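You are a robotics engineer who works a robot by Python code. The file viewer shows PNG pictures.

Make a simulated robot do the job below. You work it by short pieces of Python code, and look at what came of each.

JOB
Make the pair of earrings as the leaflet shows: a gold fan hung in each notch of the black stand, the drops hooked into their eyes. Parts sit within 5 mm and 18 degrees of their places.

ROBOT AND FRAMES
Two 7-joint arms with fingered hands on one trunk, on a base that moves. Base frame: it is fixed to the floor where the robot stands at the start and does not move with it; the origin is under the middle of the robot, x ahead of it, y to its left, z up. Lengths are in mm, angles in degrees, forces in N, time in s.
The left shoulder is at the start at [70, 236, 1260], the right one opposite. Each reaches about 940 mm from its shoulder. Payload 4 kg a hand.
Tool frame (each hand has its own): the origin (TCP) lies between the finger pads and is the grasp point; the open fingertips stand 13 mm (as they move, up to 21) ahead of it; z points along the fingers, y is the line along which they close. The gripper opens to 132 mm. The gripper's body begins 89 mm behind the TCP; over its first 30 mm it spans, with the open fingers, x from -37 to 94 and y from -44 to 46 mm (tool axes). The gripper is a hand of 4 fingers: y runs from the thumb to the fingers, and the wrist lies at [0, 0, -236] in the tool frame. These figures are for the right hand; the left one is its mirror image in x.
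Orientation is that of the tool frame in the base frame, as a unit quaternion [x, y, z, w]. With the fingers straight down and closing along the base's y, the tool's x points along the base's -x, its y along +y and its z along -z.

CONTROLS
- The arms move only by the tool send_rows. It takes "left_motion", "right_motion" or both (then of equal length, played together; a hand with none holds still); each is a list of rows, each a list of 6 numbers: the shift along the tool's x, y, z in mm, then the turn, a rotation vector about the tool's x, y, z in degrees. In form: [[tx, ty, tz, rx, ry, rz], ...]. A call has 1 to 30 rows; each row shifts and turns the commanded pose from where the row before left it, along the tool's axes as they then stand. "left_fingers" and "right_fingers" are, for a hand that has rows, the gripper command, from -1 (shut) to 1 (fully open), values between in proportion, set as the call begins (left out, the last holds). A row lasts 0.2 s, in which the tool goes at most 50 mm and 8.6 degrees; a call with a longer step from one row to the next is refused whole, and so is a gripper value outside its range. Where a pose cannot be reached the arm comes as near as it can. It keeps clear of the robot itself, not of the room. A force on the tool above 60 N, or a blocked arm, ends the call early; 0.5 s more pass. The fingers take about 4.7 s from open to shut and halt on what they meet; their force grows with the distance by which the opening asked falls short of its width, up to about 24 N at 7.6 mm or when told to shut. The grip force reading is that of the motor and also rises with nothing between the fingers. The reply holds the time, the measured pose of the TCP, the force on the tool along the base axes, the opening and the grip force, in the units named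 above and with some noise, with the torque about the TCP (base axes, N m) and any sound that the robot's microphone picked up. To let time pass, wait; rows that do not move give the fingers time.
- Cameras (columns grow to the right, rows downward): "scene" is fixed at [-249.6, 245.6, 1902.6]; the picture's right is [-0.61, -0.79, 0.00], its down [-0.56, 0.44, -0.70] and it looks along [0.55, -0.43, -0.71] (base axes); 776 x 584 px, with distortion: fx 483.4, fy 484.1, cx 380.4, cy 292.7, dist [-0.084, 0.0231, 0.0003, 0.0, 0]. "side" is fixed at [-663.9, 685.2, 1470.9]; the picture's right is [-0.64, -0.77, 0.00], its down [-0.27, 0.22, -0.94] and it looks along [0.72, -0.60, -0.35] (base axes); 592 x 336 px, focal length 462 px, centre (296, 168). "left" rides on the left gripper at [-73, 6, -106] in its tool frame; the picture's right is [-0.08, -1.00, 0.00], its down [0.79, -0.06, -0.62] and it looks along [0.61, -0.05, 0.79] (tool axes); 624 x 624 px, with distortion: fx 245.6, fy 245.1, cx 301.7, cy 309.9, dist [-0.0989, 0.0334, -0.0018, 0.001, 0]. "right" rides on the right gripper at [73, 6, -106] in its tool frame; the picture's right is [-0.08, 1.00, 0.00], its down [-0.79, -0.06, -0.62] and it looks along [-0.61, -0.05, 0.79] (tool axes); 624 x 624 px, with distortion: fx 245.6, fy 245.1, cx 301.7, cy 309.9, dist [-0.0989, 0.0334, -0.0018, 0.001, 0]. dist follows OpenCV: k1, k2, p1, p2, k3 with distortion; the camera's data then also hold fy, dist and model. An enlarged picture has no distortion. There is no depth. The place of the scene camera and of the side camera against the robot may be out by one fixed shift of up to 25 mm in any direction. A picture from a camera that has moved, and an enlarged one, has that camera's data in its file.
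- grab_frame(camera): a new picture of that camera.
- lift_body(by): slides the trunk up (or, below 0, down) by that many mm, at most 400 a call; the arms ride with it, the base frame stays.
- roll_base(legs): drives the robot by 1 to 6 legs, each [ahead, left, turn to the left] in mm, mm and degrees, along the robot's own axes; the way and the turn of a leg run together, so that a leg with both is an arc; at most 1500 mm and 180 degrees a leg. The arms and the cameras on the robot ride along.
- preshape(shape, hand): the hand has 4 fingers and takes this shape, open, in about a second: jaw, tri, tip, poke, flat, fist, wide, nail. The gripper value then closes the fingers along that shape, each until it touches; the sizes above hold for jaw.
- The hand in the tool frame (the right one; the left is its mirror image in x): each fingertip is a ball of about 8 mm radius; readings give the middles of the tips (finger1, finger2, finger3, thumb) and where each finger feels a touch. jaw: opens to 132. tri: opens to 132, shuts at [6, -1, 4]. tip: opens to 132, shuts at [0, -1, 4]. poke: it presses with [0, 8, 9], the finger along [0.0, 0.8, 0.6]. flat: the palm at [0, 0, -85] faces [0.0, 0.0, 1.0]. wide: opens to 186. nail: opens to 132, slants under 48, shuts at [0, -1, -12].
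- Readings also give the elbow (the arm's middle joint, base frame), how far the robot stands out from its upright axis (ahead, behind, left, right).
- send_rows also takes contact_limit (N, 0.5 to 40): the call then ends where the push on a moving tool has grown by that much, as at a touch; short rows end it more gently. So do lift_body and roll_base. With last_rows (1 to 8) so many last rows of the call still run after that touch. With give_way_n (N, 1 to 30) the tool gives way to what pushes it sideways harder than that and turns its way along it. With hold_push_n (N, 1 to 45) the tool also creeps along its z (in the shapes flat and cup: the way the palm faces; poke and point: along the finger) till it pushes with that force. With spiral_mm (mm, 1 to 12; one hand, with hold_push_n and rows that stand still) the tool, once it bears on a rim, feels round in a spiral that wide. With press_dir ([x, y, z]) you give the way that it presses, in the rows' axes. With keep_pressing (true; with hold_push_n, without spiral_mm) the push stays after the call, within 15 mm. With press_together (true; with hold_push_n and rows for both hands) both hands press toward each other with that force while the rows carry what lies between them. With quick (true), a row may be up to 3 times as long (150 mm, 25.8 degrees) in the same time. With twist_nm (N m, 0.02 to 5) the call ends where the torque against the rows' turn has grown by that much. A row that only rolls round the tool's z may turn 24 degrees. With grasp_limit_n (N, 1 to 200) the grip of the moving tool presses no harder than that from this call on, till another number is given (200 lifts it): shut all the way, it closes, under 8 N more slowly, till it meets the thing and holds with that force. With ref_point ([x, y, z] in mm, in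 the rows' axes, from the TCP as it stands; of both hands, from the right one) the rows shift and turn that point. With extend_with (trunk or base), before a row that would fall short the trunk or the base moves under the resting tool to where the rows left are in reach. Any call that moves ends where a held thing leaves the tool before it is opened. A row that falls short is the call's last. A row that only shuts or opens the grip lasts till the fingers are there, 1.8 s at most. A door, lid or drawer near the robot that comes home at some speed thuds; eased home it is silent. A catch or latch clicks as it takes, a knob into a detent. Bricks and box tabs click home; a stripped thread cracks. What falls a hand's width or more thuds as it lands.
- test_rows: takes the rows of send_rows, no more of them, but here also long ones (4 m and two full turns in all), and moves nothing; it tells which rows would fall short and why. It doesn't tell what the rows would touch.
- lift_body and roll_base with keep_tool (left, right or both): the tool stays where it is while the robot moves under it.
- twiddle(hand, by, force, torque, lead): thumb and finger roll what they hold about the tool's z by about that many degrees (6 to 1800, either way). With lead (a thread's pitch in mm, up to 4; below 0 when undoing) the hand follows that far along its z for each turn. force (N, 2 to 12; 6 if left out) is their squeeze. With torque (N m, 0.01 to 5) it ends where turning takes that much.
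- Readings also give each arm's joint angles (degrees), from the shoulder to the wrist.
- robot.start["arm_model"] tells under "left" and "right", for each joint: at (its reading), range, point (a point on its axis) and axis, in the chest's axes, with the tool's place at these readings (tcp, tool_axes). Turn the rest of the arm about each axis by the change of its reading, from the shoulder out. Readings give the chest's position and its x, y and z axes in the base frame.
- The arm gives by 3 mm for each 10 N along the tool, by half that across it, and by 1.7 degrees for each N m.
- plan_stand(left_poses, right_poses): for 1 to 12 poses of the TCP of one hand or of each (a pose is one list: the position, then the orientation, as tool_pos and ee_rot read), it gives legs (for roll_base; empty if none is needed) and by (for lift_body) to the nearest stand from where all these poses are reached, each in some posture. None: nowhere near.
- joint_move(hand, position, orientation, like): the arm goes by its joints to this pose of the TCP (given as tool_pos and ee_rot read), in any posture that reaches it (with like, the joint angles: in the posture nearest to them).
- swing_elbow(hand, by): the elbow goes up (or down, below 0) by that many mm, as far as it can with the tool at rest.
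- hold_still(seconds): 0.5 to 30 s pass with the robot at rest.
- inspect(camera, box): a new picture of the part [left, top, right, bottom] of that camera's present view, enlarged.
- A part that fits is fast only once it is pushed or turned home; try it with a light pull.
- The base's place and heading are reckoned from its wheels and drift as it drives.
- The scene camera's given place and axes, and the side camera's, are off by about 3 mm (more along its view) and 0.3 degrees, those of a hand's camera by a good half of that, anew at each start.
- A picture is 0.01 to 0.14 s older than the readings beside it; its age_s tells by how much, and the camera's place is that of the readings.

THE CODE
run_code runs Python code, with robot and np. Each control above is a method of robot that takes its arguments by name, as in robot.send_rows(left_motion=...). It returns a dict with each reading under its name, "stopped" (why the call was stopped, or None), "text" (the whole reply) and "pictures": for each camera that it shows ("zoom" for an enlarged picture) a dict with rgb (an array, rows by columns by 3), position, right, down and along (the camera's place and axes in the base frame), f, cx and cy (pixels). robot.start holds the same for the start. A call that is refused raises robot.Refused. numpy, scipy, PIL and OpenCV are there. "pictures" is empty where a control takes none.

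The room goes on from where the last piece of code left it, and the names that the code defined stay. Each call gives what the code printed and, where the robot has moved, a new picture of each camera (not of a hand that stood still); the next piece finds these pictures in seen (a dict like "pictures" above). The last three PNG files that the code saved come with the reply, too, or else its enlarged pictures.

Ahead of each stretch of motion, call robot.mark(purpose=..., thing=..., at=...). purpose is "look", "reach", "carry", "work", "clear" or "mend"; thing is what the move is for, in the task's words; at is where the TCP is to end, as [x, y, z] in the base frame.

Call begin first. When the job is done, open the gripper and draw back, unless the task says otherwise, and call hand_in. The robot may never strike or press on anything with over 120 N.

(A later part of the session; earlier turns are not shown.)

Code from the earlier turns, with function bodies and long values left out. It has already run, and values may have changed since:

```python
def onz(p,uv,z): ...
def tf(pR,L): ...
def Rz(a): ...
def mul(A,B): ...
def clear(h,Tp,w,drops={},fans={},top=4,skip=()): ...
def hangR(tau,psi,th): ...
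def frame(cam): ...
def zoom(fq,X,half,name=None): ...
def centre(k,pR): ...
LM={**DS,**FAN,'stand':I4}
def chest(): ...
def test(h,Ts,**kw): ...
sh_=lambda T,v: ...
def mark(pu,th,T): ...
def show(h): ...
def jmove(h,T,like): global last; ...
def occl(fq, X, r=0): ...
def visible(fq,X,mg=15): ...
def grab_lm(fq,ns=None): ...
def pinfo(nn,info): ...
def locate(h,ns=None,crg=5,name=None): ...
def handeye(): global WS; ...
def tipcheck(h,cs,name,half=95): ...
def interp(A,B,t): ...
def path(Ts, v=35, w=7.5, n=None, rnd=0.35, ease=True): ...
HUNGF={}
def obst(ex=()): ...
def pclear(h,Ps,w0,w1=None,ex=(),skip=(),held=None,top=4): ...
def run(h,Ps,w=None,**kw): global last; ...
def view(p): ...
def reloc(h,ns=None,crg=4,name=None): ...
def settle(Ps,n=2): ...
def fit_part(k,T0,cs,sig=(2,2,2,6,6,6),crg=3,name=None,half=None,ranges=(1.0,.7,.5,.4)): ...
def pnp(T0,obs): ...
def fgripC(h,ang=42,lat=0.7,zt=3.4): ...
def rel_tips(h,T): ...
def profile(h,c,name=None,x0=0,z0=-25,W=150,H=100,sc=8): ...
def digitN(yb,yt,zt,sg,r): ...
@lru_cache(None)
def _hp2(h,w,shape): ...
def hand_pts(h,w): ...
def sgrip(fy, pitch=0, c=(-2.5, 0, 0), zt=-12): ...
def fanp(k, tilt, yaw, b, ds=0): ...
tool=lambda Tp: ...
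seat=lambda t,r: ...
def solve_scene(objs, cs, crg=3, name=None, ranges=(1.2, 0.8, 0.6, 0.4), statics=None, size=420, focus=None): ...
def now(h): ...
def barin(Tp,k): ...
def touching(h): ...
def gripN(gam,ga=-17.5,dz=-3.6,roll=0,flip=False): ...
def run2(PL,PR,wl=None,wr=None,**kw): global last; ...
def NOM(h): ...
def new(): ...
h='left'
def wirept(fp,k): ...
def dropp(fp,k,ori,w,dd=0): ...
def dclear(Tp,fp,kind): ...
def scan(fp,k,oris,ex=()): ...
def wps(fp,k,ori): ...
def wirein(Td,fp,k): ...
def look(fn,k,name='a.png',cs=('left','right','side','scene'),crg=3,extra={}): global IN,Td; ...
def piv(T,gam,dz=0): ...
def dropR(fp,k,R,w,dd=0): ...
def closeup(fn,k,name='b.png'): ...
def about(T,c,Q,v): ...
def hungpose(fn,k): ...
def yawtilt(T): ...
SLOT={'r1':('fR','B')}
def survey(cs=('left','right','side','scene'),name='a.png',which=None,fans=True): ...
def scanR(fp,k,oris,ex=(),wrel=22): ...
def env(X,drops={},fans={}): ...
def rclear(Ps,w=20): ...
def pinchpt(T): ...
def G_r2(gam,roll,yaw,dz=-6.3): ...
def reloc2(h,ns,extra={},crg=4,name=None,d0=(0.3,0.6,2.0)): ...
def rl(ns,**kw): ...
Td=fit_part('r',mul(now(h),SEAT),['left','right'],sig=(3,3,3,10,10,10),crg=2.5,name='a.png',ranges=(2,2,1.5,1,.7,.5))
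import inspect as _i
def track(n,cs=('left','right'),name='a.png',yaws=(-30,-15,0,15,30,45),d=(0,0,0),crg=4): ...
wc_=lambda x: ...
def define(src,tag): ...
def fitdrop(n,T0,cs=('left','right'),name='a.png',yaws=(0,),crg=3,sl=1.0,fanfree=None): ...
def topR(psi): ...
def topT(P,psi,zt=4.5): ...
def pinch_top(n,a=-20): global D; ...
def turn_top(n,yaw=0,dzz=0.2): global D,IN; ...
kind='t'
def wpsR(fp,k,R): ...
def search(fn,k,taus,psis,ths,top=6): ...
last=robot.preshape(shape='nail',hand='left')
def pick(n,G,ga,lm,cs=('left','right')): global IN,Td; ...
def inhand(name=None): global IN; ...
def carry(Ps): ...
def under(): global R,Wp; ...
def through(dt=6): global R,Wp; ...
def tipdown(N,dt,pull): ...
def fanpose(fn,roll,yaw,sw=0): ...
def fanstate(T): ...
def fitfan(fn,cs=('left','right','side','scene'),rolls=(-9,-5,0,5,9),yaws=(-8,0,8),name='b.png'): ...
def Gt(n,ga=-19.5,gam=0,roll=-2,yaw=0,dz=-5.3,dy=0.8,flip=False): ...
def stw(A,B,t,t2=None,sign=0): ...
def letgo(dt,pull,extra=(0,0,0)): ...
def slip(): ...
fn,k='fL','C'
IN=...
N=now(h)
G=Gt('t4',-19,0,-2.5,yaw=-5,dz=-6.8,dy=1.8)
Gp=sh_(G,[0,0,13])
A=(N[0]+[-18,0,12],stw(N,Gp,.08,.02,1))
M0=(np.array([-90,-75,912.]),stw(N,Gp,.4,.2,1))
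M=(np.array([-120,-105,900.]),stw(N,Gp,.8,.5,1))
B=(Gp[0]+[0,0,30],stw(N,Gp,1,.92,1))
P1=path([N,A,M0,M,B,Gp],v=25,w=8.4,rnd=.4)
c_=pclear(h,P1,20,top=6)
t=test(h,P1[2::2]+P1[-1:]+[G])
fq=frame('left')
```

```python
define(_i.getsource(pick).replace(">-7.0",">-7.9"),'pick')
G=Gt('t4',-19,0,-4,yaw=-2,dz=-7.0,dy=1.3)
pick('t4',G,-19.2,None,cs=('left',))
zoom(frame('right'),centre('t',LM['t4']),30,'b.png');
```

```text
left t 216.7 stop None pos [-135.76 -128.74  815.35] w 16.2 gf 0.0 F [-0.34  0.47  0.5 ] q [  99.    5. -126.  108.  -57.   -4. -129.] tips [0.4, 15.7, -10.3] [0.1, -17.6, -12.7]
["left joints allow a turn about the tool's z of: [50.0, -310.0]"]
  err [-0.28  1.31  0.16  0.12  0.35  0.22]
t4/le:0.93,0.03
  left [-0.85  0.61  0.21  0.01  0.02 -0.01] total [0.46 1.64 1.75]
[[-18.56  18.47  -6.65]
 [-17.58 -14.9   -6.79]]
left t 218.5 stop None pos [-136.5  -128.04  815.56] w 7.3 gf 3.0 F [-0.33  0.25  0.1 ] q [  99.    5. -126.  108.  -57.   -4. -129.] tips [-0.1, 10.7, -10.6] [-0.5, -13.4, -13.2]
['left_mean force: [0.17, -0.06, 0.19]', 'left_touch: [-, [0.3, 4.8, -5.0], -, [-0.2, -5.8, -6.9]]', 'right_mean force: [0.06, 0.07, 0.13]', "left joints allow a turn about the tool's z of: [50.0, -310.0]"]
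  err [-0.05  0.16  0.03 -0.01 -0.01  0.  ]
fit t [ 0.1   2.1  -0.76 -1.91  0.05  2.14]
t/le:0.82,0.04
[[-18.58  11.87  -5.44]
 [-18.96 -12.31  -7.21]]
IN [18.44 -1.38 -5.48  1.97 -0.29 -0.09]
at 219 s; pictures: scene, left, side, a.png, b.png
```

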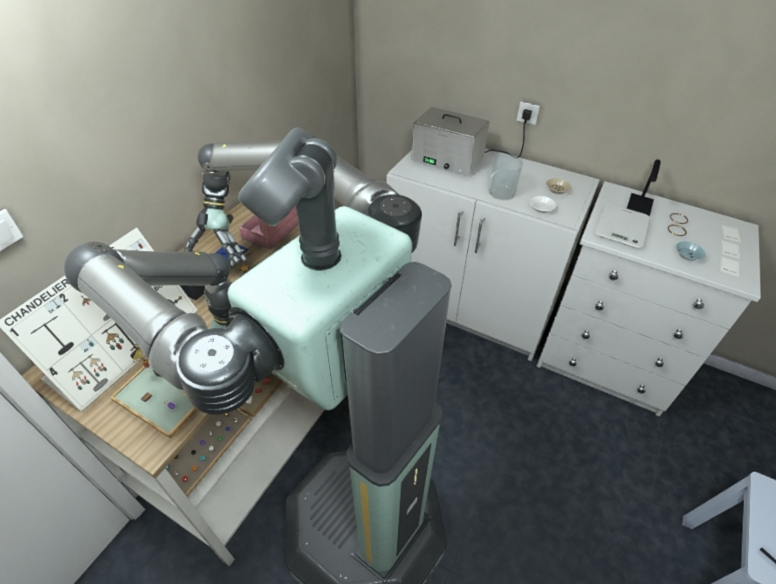

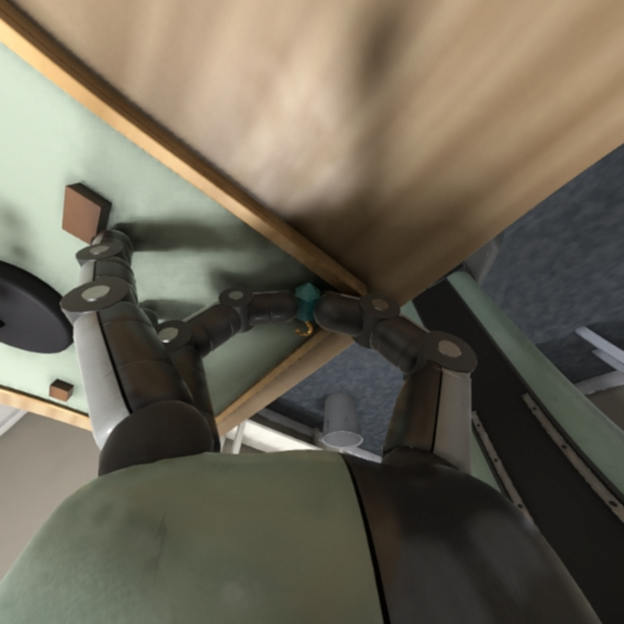

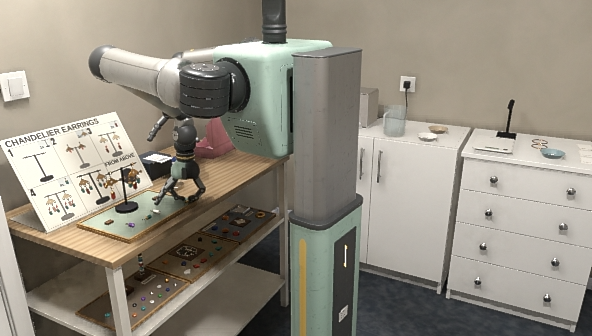

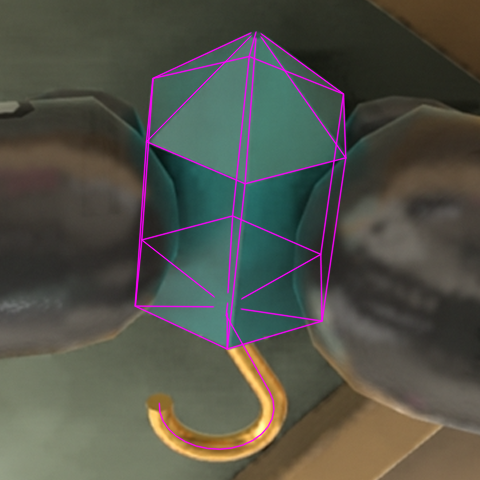

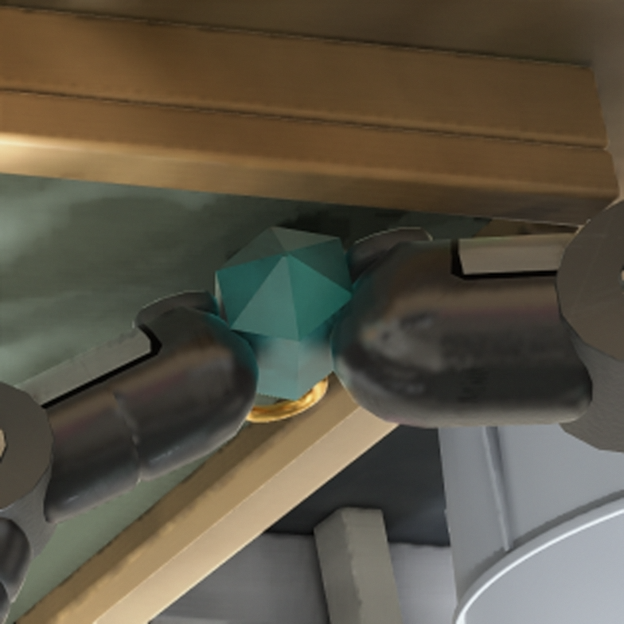

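```python
T4=LM.pop('t4');fn,k='fL','C'
new();R=hangR(87,33,1);Wp=wpsR(HUNGF[fn],k,R);N=now(h);E=tool(Wp[0])
L1=sh_(N,[0,0,16]);B=(N[0]+[0,4,46],stw(E,N,1,.92,1));M=(np.array([-115,-60,900.]),stw(E,N,.75,.5,1));M0=(np.array([-85,0,905.]),stw(E,N,.3,.15,1))
Ps=path([N,L1,B,M,M0,sh_(E,[-20,0,2]),E],v=25,w=8.2,rnd=.4);Ps=[N,interp(N,Ps[1],.4)]+Ps[1:]
c_=pclear(h,Ps[2:],8,held=(kind,IN),top=5);t=test(h,Ps[2::2]+[tool(T) for T in Wp]);print(len(Ps),c_,t,tf(E,[0,0,-236]),pclear(h,[tool(T) for T in Wp],6))
assert c_[0][0]>5 and t.startswith('every')
carry(Ps)
```

```text
40 [(10.0, 'part', 'floor', 0), (10.4, 'part', 'rim', 0), (11.5, 'spare', 'floor', 0), (12.5, 'thumb', 'rim', 0), (12.6, 'part', 'fL', 37)] every row is in reach [-158.26  210.77  898.04] [(4.7, 'spare', 'fL', 1), (5.6, 'spare', 'bar', 1), (5.8, 'thumb', 'r2', 2), (6.2, 'finger', 'fL', 1)]
left t 228.1 stop None pos [-29.01  13.94 901.45] w 7.3 gf 2.8 F [-0.92  0.39  0.9 ] q [  47.   66. -111.  104.   49.   21.   57.] tips [-0.1, 10.7, -10.6] [-0.5, -13.4, -13.2]
['left_mean force: [0.02, 0.19, -0.18]', 'left_touch: [-, [-0.6, 4.7, -4.8], -, [0.4, -6.9, -6.7]]', 'right_mean force: [-0.07, 0.08, 0.03]', "left joints allow a turn about the tool's z of: [230.0, -120.0]"]
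  err [ 0.42 -0.65 -0.5  -0.22  0.07 -0.14]
white/le:0.77,0.03 stand/le:0.25,0.07 stand/le:0.43,0.06 stand/le:0.10,0.03 t1/ri:0.78,0.11 purple/ri:0.91,0.06 white/ri:0.97,0.08 stand/ri:0.59,0.08 stand/ri:0.65,0.08 stand/ri:0.20,0.08
  left [-0.61 -1.39 -0.76  0.   -0.04 -0.  ] total [1.86 0.71 1.83]
  right [-0.53 -0.26  1.03  0.08  0.05  0.06] total [-0.01  1.31  2.44]
fit t [ 0.03  0.05  0.03 -0.07 -0.24  0.24]
t/le:0.76,0.03
IN [18.46 -1.27 -5.38  1.89 -0.53  0.15]
white/le:0.77,0.03 stand/le:0.25,0.11 stand/le:0.43,0.06 stand/le:0.10,0.03 t1/ri:0.79,0.12 purple/ri:0.91,0.06 white/ri:0.95,0.1 stand/ri:0.59,0.08 stand/ri:0.65,0.08 stand/ri:0.20,0.08 stand/si:0.46,0.06 stand/si:0.42,0.06 stand/si:0.02,0.18 stand/sc:0.46,0.05 stand/sc:0.51,0.05 stand/sc:0.27,0.05 held/le:0.73,0.03 fL/le:0.96,0.06 held/ri:0.67,0.06 fL/ri:0.81,0.06
  left [-0.04  0.01 -0.02  0.02 -0.03  0.06] total [1.81 0.69 1.8 ]
  right [-0.02  0.03  0.03  0.   -0.02  0.01] total [-0.    1.34  2.48]
  held [-0.03 -0.04  0.02 -0.1   0.13  0.15]
  fL [ 0.04 -0.14 -0.14  0.1  -0.19  0.37]
in-hand change [ 0.04  0.    0.04 -0.1   0.07  0.11]
('wire a,h', array([16.72, 13.91]), 'bottom a,h,d', array([13.88,  9.56, 10.76]), 'tip in ring', array([-10.85,   1.3 ,  17.28]), 'clear', 15.0)
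at 228 s; pictures: scene, left, side, a.png, b.png
```

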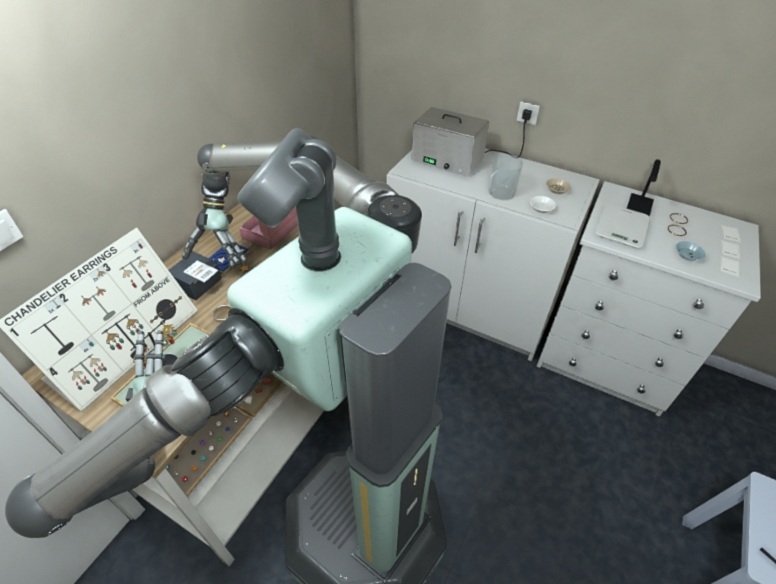

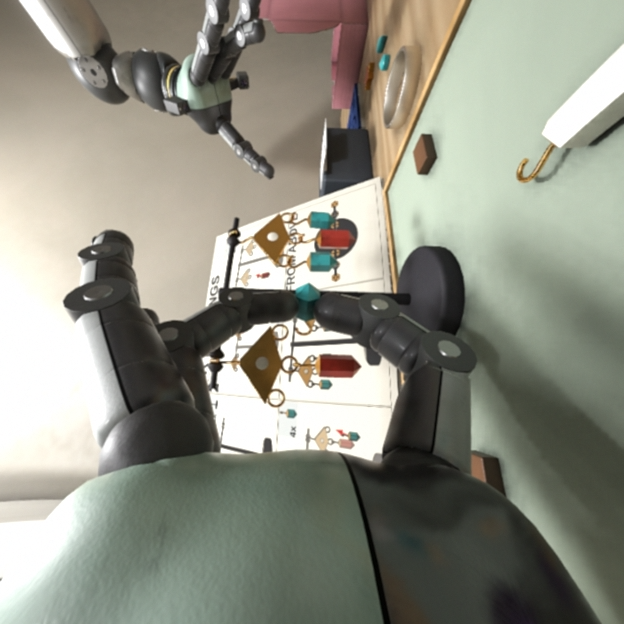

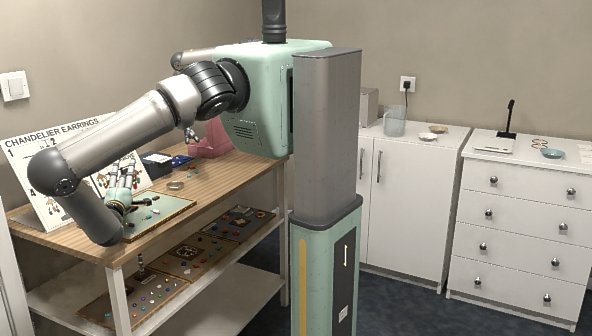

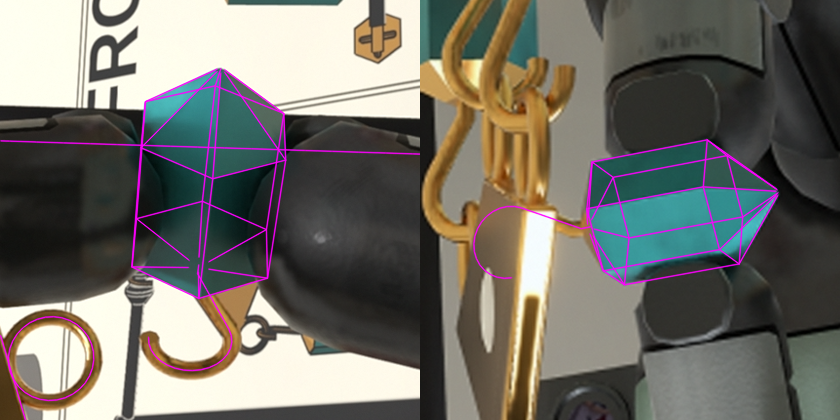

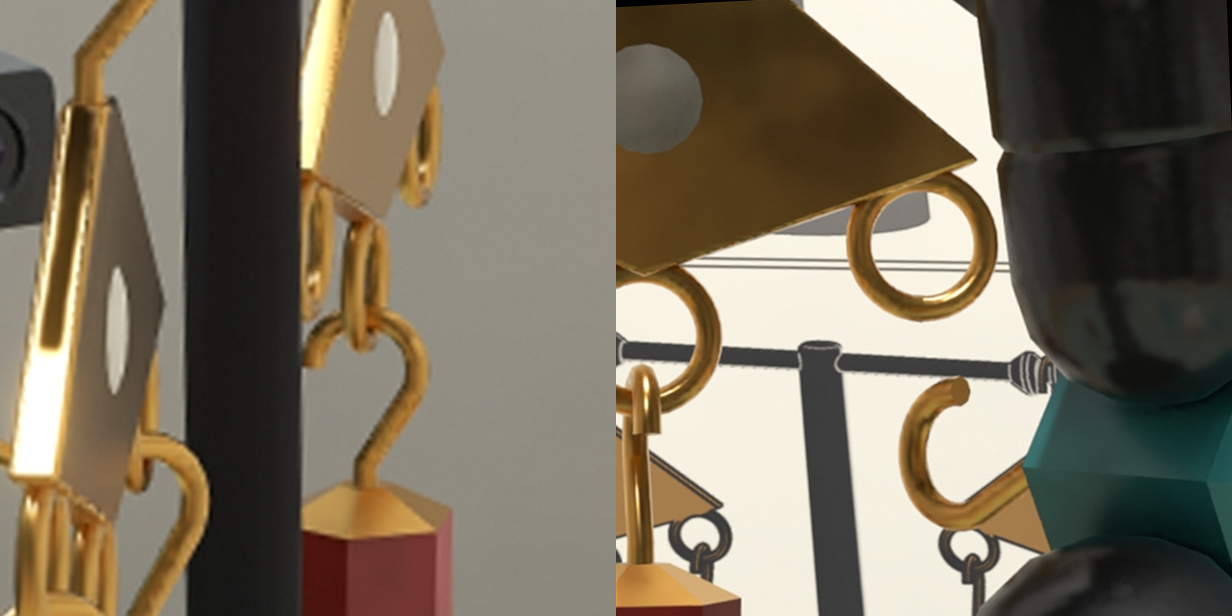

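```python
w=under()
```

```text
9 [15.0, 13.3, 10.1, 6.9, 4.5, 3.3, 2.7, 1.7, 1.8] [(5.8, 'thumb', 'r2', 7), (5.9, 'spare', 'fL', 5), (6.3, 'finger', 'fL', 6), (7.2, 'spare', 'bar', 6)]
left t 230.2 stop None pos [ -9.82  10.96 907.76] w 7.3 gf 2.7 F [ 1.05 -0.34 -0.  ] q [  48.   65. -109.  102.   47.   20.   59.] tips [-0.1, 10.7, -10.6] [-0.5, -13.4, -13.2]
['left_mean force: [-0.03, -0.19, 0.02]', 'left_touch: [-, [-0.7, 4.7, -4.8], -, [0.1, -6.8, -5.5]]', 'right_mean force: [0.16, 0.17, 0.09]', "left joints allow a turn about the tool's z of: [240.0, -120.0]"]
  err [-1.91 -0.49  1.3  -0.01 -0.09 -0.01]
stand/le:0.26,0.11 stand/le:0.48,0.08 stand/le:0.20,0.05 t1/ri:0.78,0.13 purple/ri:0.90,0.07 white/ri:0.95,0.08 stand/ri:0.57,0.08 stand/ri:0.62,0.08 stand/ri:0.18,0.08 stand/sc:0.44,0.05 stand/sc:0.47,0.06 stand/sc:0.38,0.05 held/le:0.72,0.03 fL/le:0.88,0.06 held/ri:0.56,0.05 fL/ri:0.81,0.06 fL/sc:0.17,0.11
  left [0.   1.73 0.68 0.08 0.04 0.03] total [1.1  1.29 1.55]
  right [-0.02  0.03 -0.08  0.02 -0.    0.01] total [0.02 1.36 2.32]
  held [ 0.99  0.65 -1.4  -0.19  0.22 -0.05]
  fL [ 0.02  0.17  0.12 -0.06 -0.08 -0.05]
in-hand change [ 0.02 -0.    0.01 -0.28  0.19 -0.06]
('wire a,h', array([-3.41,  2.61]), 'bottom a,h,d', array([-3.33,  2.6 , -0.09]), 'tip in ring', array([-3.03,  1.74, -2.74]), 'clear', 1.3)
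at 230 s; pictures: scene, left, side, a.png, b.png
```

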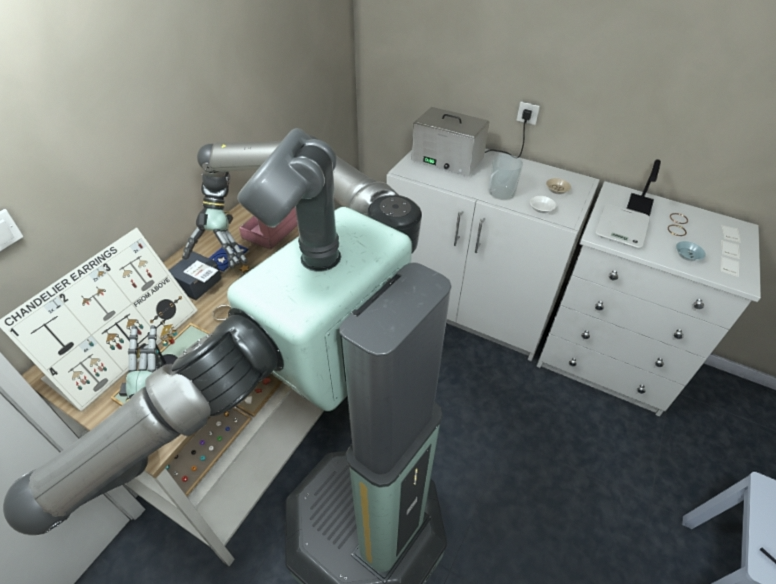

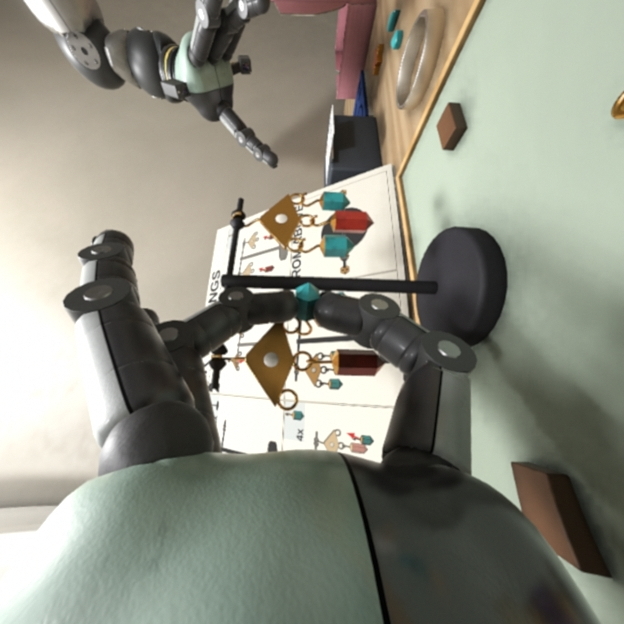

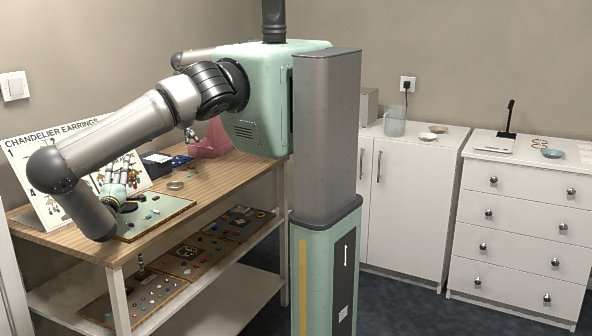

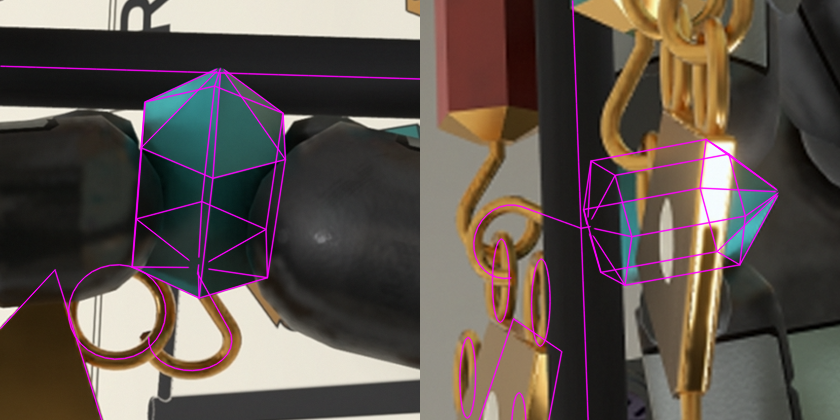

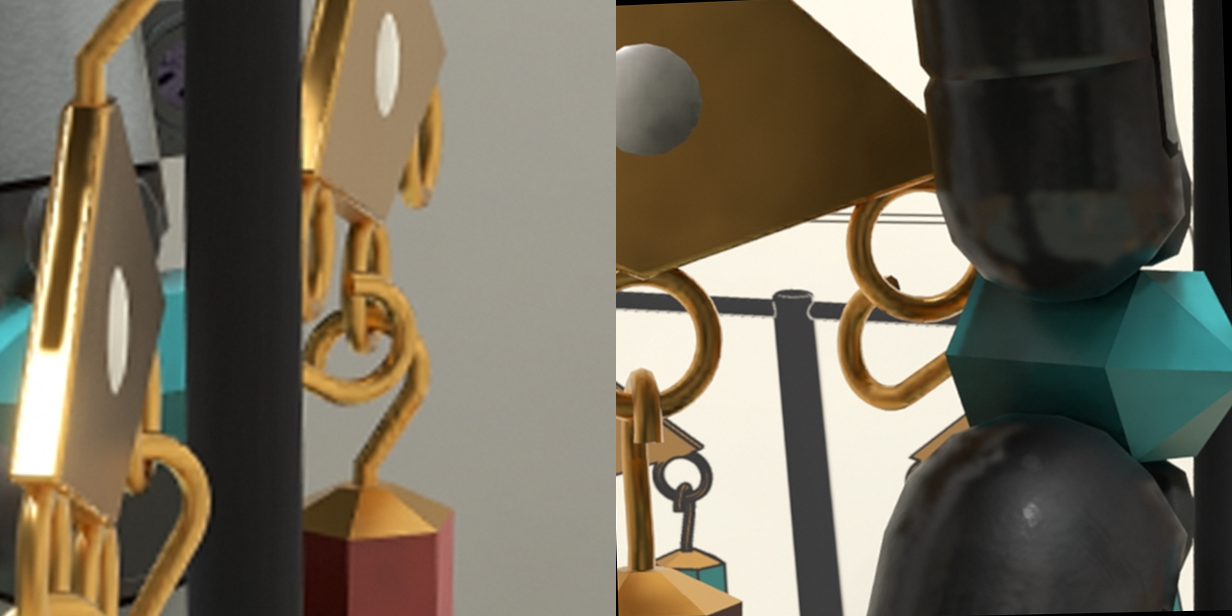

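```python
new();R=Td[1];R2=R@Rz(4);fp=HUNGF[fn]
T1=dropR(fp,k,R,(-3.2,0.5));Ts=sh_(dropR(fp,k,R2,(2.1,0.5)),[-1.0,0,0])
Ps=[now(h),tool(T1)]+path([tool(T1),tool(Ts)],v=2.2,w=2)[1:];print([dclear(mul(T,IN),fp,kind) for T in Ps],pclear(h,Ps,6))
run(h,settle(Ps,1),grasp_limit_n=3);w=look(fn,k,cs=('left','right'));closeup(fn,k)
N=now(h)
for dt in (13,16):
  for pull in (4,7):
    A=tipdown(N,dt,pull);B=sh_(A,A[1][:,1]*3);print(dt,pull,yawtilt(mul(A,IN)),pclear(h,[A],6,top=2),pclear(h,[B],20,top=2))
```

```text
[1.3, 1.2, 1.6, 1.3, 0.3, -0.7, -1.1] [(6.7, 'thumb', 'r2', 0), (7.0, 'finger', 'fL', 0), (9.6, 'spare', 'fL', 0), (9.7, 'thumb', 'fL', 1)]
left t 231.7 stop None pos [-15.74  10.82 909.82] w 7.3 gf 3.2 F [-0.44  0.51 -0.3 ] q [  48.   65. -110.  103.   47.   20.   54.] tips [-0.1, 10.7, -10.6] [-0.5, -13.4, -13.2]
['left_touch: [-, [-0.3, 4.4, -5.1], -, [-0.5, -6.9, -7.1]]', "left joints allow a turn about the tool's z of: [230.0, -120.0]"]
  err [ 0.45  0.98 -0.99 -0.18  0.15  0.01]
stand/le:0.28,0.11 stand/le:0.42,0.05 stand/le:0.17,0.05 t1/ri:0.79,0.13 purple/ri:0.89,0.06 white/ri:0.95,0.08 stand/ri:0.60,0.08 stand/ri:0.63,0.08 stand/ri:0.19,0.08 held/le:0.76,0.04 fL/le:0.95,0.06 held/ri:0.55,0.05 fL/ri:0.80,0.08
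  left [ 0.63 -0.03 -0.85 -0.05 -0.   -0.07] total [2.41 0.12 2.24]
  right [ 0.01 -0.08  0.05 -0.    0.   -0.01] total [-0.02  1.27  2.37]
  held [ 0.43 -0.93  0.35  0.11  0.05 -0.04]
  fL [ 0.03  0.02  0.59  0.12  1.42 -0.26]
in-hand change [-0.01  0.   -0.03  0.17  0.12 -0.01]
('wire a,h', array([1.87, 0.44]), 'bottom a,h,d', array([1.34, 0.42, 0.74]), 'tip in ring', array([-1.25, -0.42,  1.95]), 'clear', -0.1)
13 4 ('tilt', np.float64(69.8), 'yaw', np.float64(33.5)) [(4.5, 'thumb', 'r2', 0), (15.9, 'thumb', 'fL', 0)] [(3.7, 'thumb', 'r2', 0), (17.7, 'thumb', 'fL', 0)]
13 7 ('tilt', np.float64(69.8), 'yaw', np.float64(33.5)) [(7.4, 'thumb', 'r2', 0), (17.9, 'thumb', 'fL', 0)] [(6.4, 'thumb', 'r2', 0), (19.4, 'thumb', 'fL', 0)]
16 4 ('tilt', np.float64(66.8), 'yaw', np.float64(33.4)) [(2.5, 'thumb', 'r2', 0), (15.8, 'thumb', 'fL', 0)] [(1.5, 'thumb', 'r2', 0), (17.6, 'thumb', 'fL', 0)]
16 7 ('tilt', np.float64(66.8), 'yaw', np.float64(33.4)) [(5.4, 'thumb', 'r2', 0), (17.7, 'thumb', 'fL', 0)] [(4.3, 'thumb', 'r2', 0), (19.2, 'thumb', 'fL', 0)]
at 232 s; pictures: scene, left, side, a.png, b.png
```

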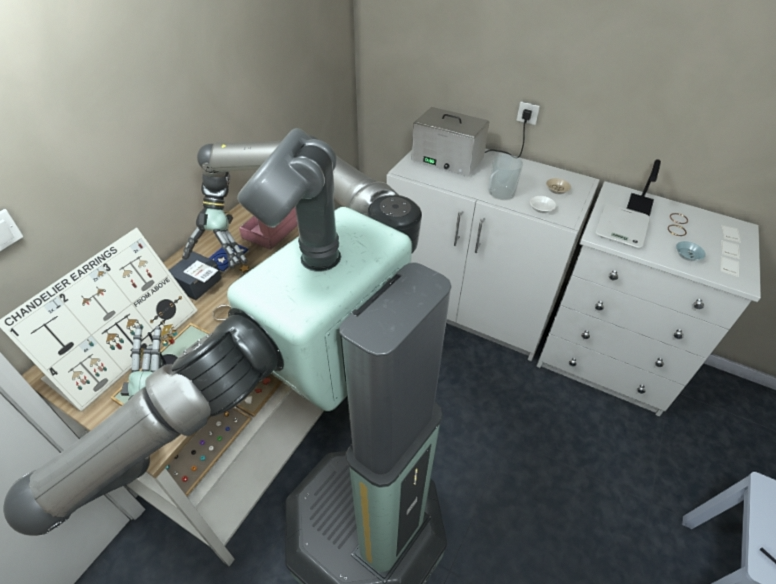

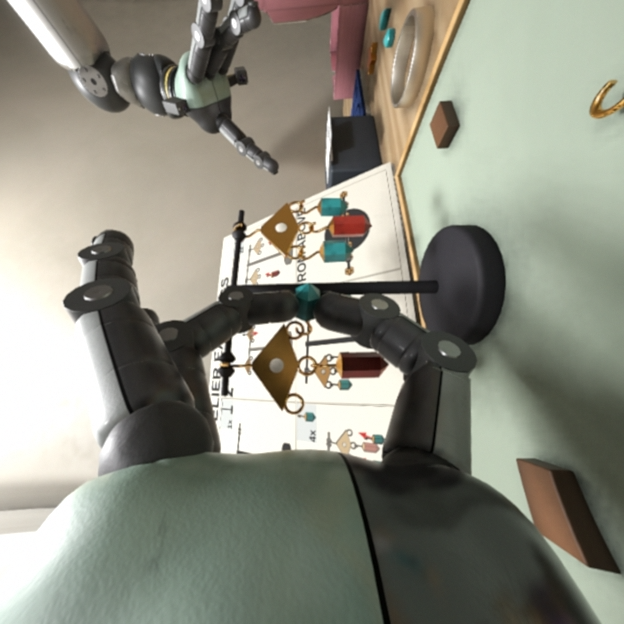

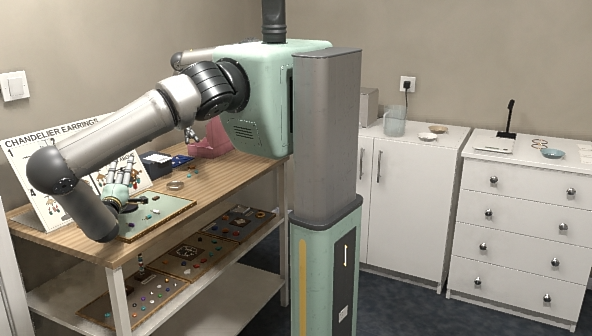

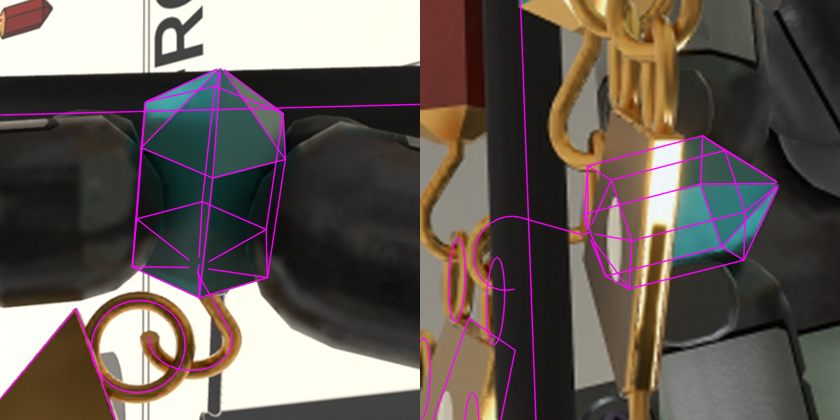

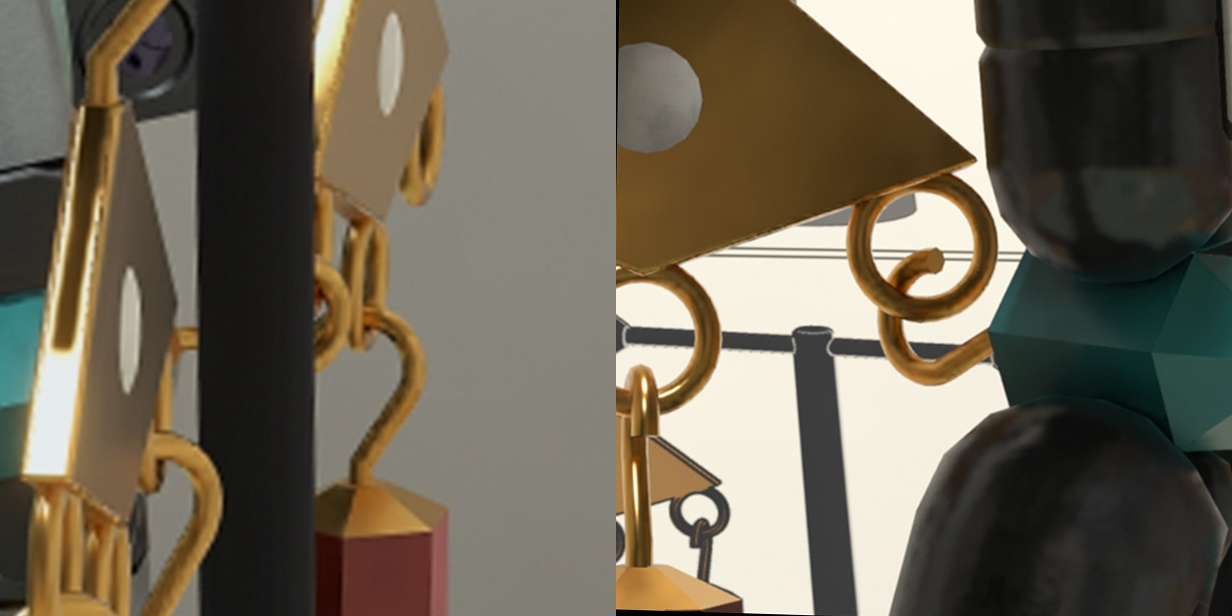

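```python
letgo(15,6,(0,1.0,-1.5))
```

```text
left t 233.4 stop None pos [-19.68  12.36 904.1 ] w 7.3 gf 2.8 F [-0.52 -0.21  0.1 ] q [  50.   65. -113.  103.   49.   20.   39.] tips [-0.1, 10.7, -10.6] [-0.5, -13.4, -13.2]
['left_touch: [-, [0.4, 5.3, -5.6], -, [0.0, -7.6, -6.8]]', "left joints allow a turn about the tool's z of: [220.0, -140.0]"]
  err [0.6  0.31 0.37 0.34 0.01 0.33]
left t 235.7 stop None pos [-20.28  12.06 906.97] w 19.5 gf 0.1 F [-0.03  0.45  0.9 ] q [  50.   65. -113.  103.   48.   20.   39.] tips [-0.9, 17.4, -9.8] [-1.0, -19.4, -13.2]
["left joints allow a turn about the tool's z of: [220.0, -140.0]"]
  err [ 0.58 -0.    0.05 -0.01 -0.11 -0.2 ]
at 236 s; pictures: scene, left, side, b.png, a.png
```

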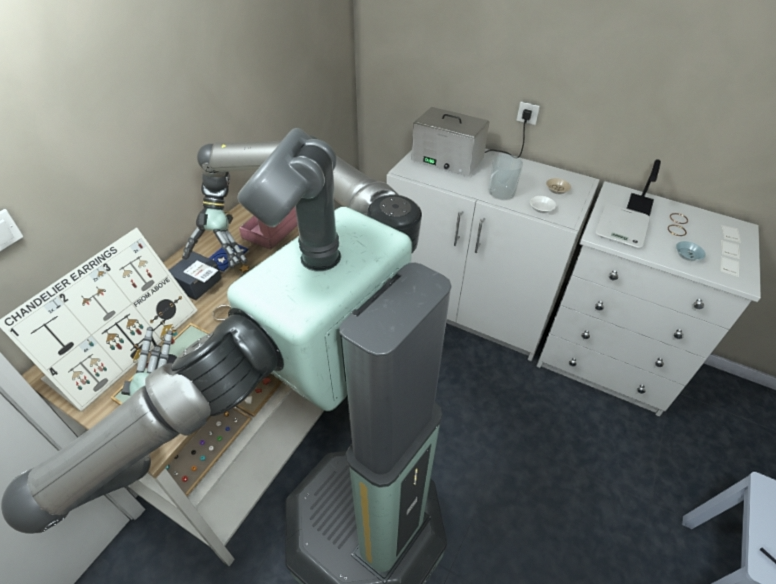

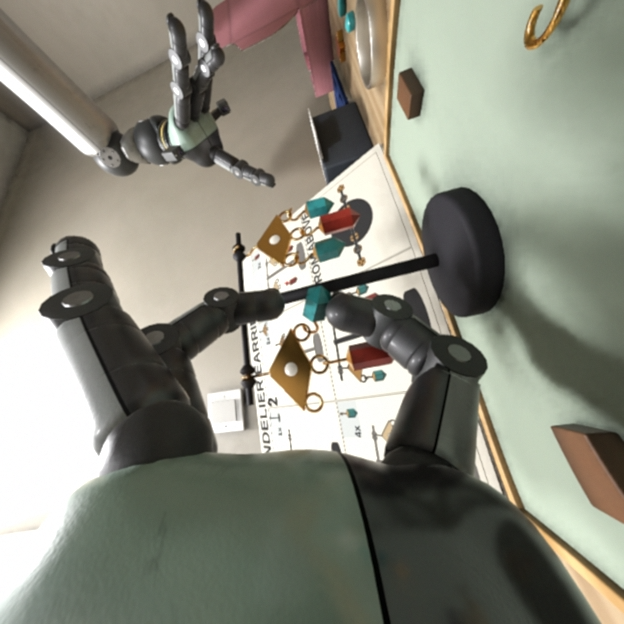

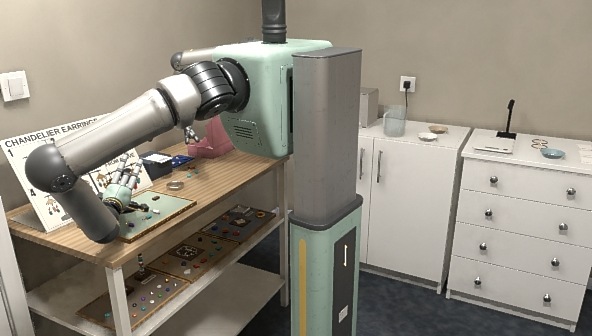

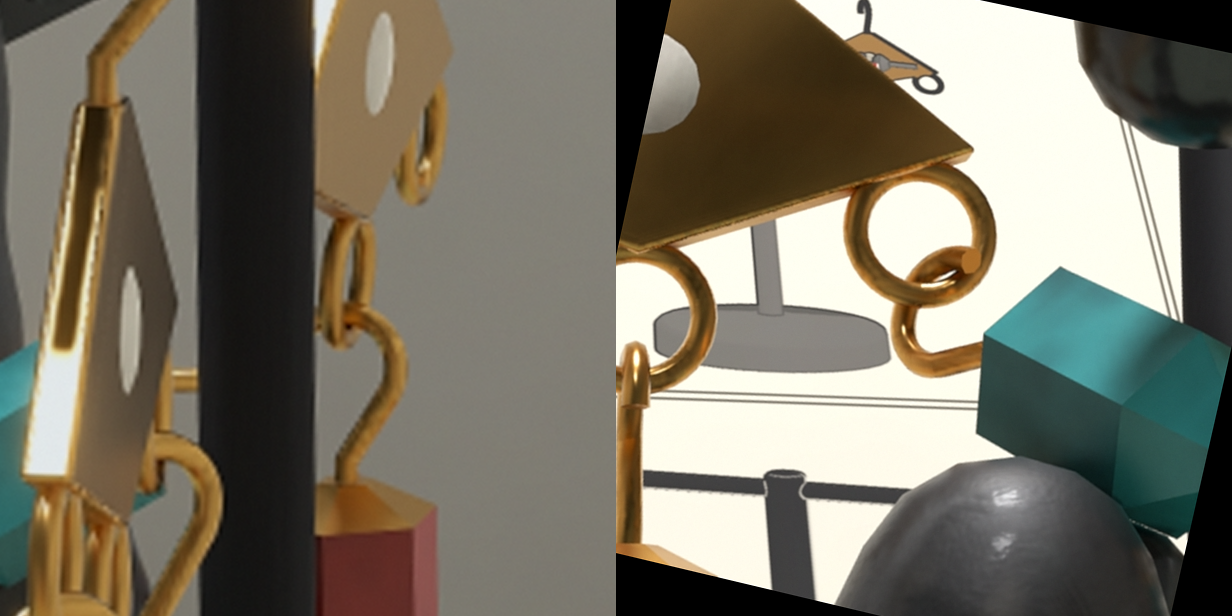

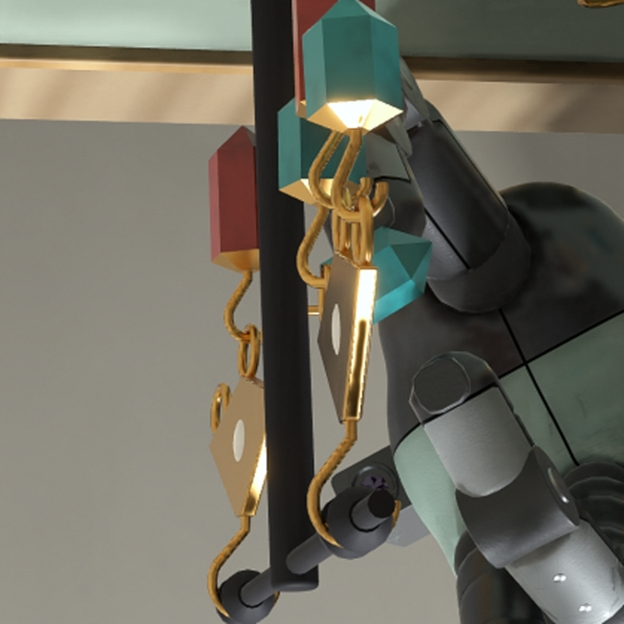

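```python
slip()
```

```text
9 [(2.8, 'thumb', 'r2', 0), (18.2, 'thumb', 'fL', 0), (19.3, 'thumb', 'floor', 8), (20.4, 'palm', 'purple', 4)]
left t 238.8 stop None pos [-35.21  31.02 897.85] w 19.5 gf 0.0 F [-0.13  0.71 -0.2 ] q [  48.   67. -114.  103.   50.   23.   39.] tips [-0.9, 17.4, -9.8] [-1.0, -19.4, -13.2]
["left joints allow a turn about the tool's z of: [220.0, -130.0]"]
  err [-0.05 -0.79 -0.43 -0.15  0.09 -0.06]
at 239 s; pictures: scene, left, side, a.png
```

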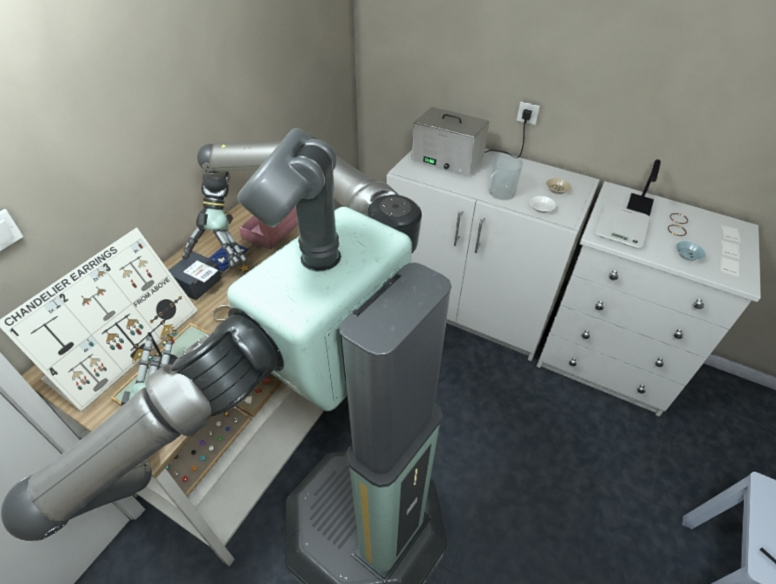

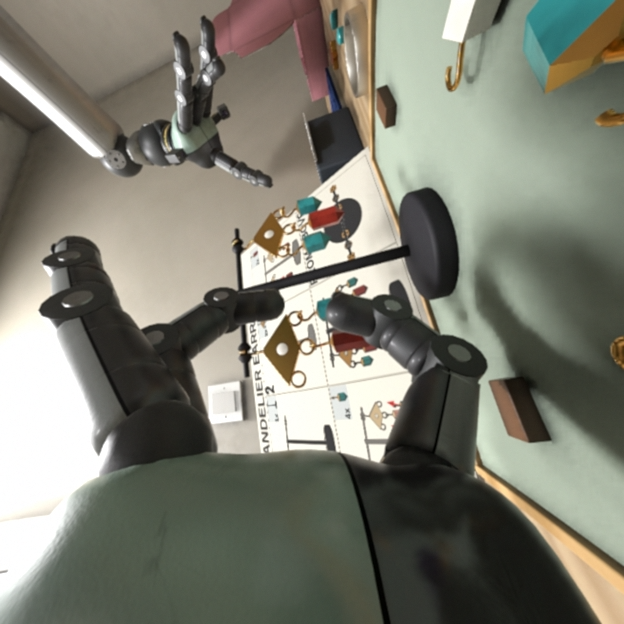

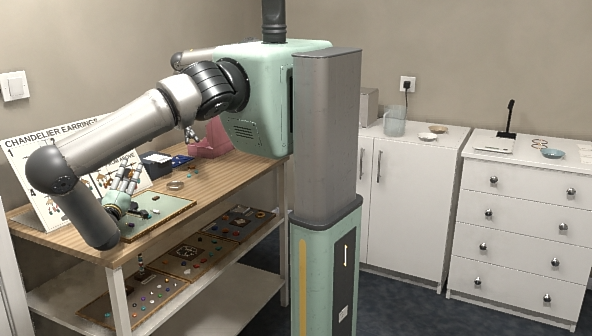

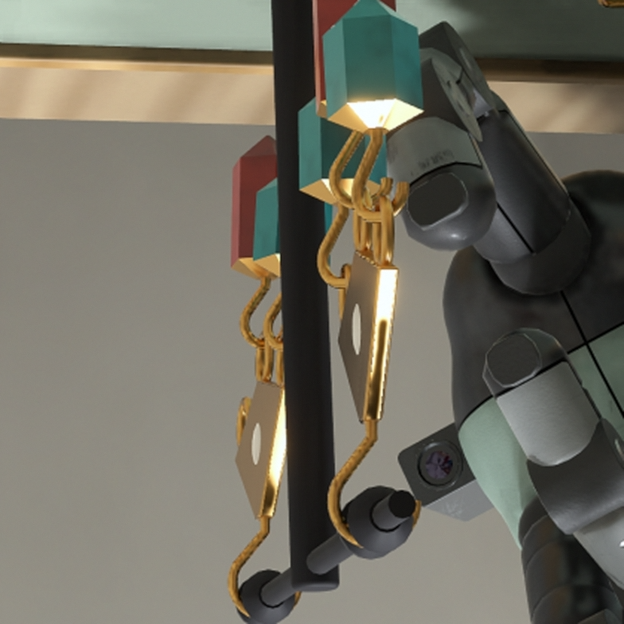

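```python
SLOT['t4']=('fL','C')
new();solve_scene({},['left','right']);fitfan('fL',rolls=(4,7,9),yaws=(-8,0,8))
O=solve_scene({'fL':('f',HUNGF['fL'],(1,1,1,3,3,3)),'fR':('f',HUNGF['fR'],(.3,.3,.3,1,1,1))},['left','right','side','scene'],crg=1.5);HUNGF.update(O);print(fanstate(O['fL']),fanstate(O['fR']))
survey(fans=False,cs=('left','right'),which=['t4','r2'])
```

```text
t1/le:0.46,0.04 stand/le:0.37,0.08 stand/le:0.45,0.05 stand/le:0.24,0.06 t1/ri:0.76,0.13 purple/ri:0.91,0.09 white/ri:0.96,0.08 stand/ri:0.60,0.08 stand/ri:0.65,0.08 stand/ri:0.19,0.08
  left [-0.55 -1.02  0.08  0.06  0.08  0.09] total [ 1.02 -0.03  2.99]
  right [ 0.06  0.01  0.01  0.   -0.    0.01] total [0.07 1.29 2.38]
fL [  0.02  48.43 924.89] ('yaw', np.float64(0.9), 'lean', np.float64(6.3), 'swing', np.float64(0.5)) fL/le:0.94,0.06 fL/ri:0.86,0.08 fL/si:0.51,0.08 fL/sc:0.62,0.08
t1/le:0.47,0.05 stand/le:0.35,0.06 stand/le:0.44,0.05 stand/le:0.24,0.05 t1/ri:0.78,0.11 purple/ri:0.90,0.08 white/ri:0.96,0.09 stand/ri:0.58,0.07 stand/ri:0.65,0.07 stand/ri:0.19,0.11 stand/si:0.62,0.05 stand/si:0.59,0.05 stand/si:0.03,0.08 stand/sc:0.68,0.05 stand/sc:0.64,0.05 stand/sc:0.48,0.04 fL/le:0.95,0.06 fR/le:0.91,0.05 fL/ri:0.86,0.07 fR/ri:0.86,0.08 fL/si:0.53,0.05 fR/si:0.48,0.06 fL/sc:0.63,0.07 fR/sc:0.88,0.05
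  left [-0.04  0.03 -0.01  0.06  0.04  0.01] total [ 0.97 -0.    3.03]
  right [-0.05  0.03 -0.03 -0.01  0.   -0.03] total [-0.12  1.3   2.4 ]
  fL [ 0.03  0.02  0.04 -0.02  0.07 -0.05]
  fR [ 0.09  0.08  0.09  0.02  0.16 -0.06]
('yaw', np.float64(0.9), 'lean', np.float64(6.4), 'swing', np.float64(0.6)) ('yaw', np.float64(4.9), 'lean', np.float64(-0.4), 'swing', np.float64(0.1))
t4 [ -0.3   29.56 906.63] ('tilt', np.float64(0.9), 'yaw', np.float64(34.6)) t4/le:0.63,0.06 t4/ri:0.64,0.05
r2 [ -0.24  50.58 901.9 ] ('tilt', np.float64(0.3), 'yaw', np.float64(-0.0)) r2/le:0.65,0.04 r2/ri:0.77,0.03
at 240 s; pictures: b.png, a.png
```

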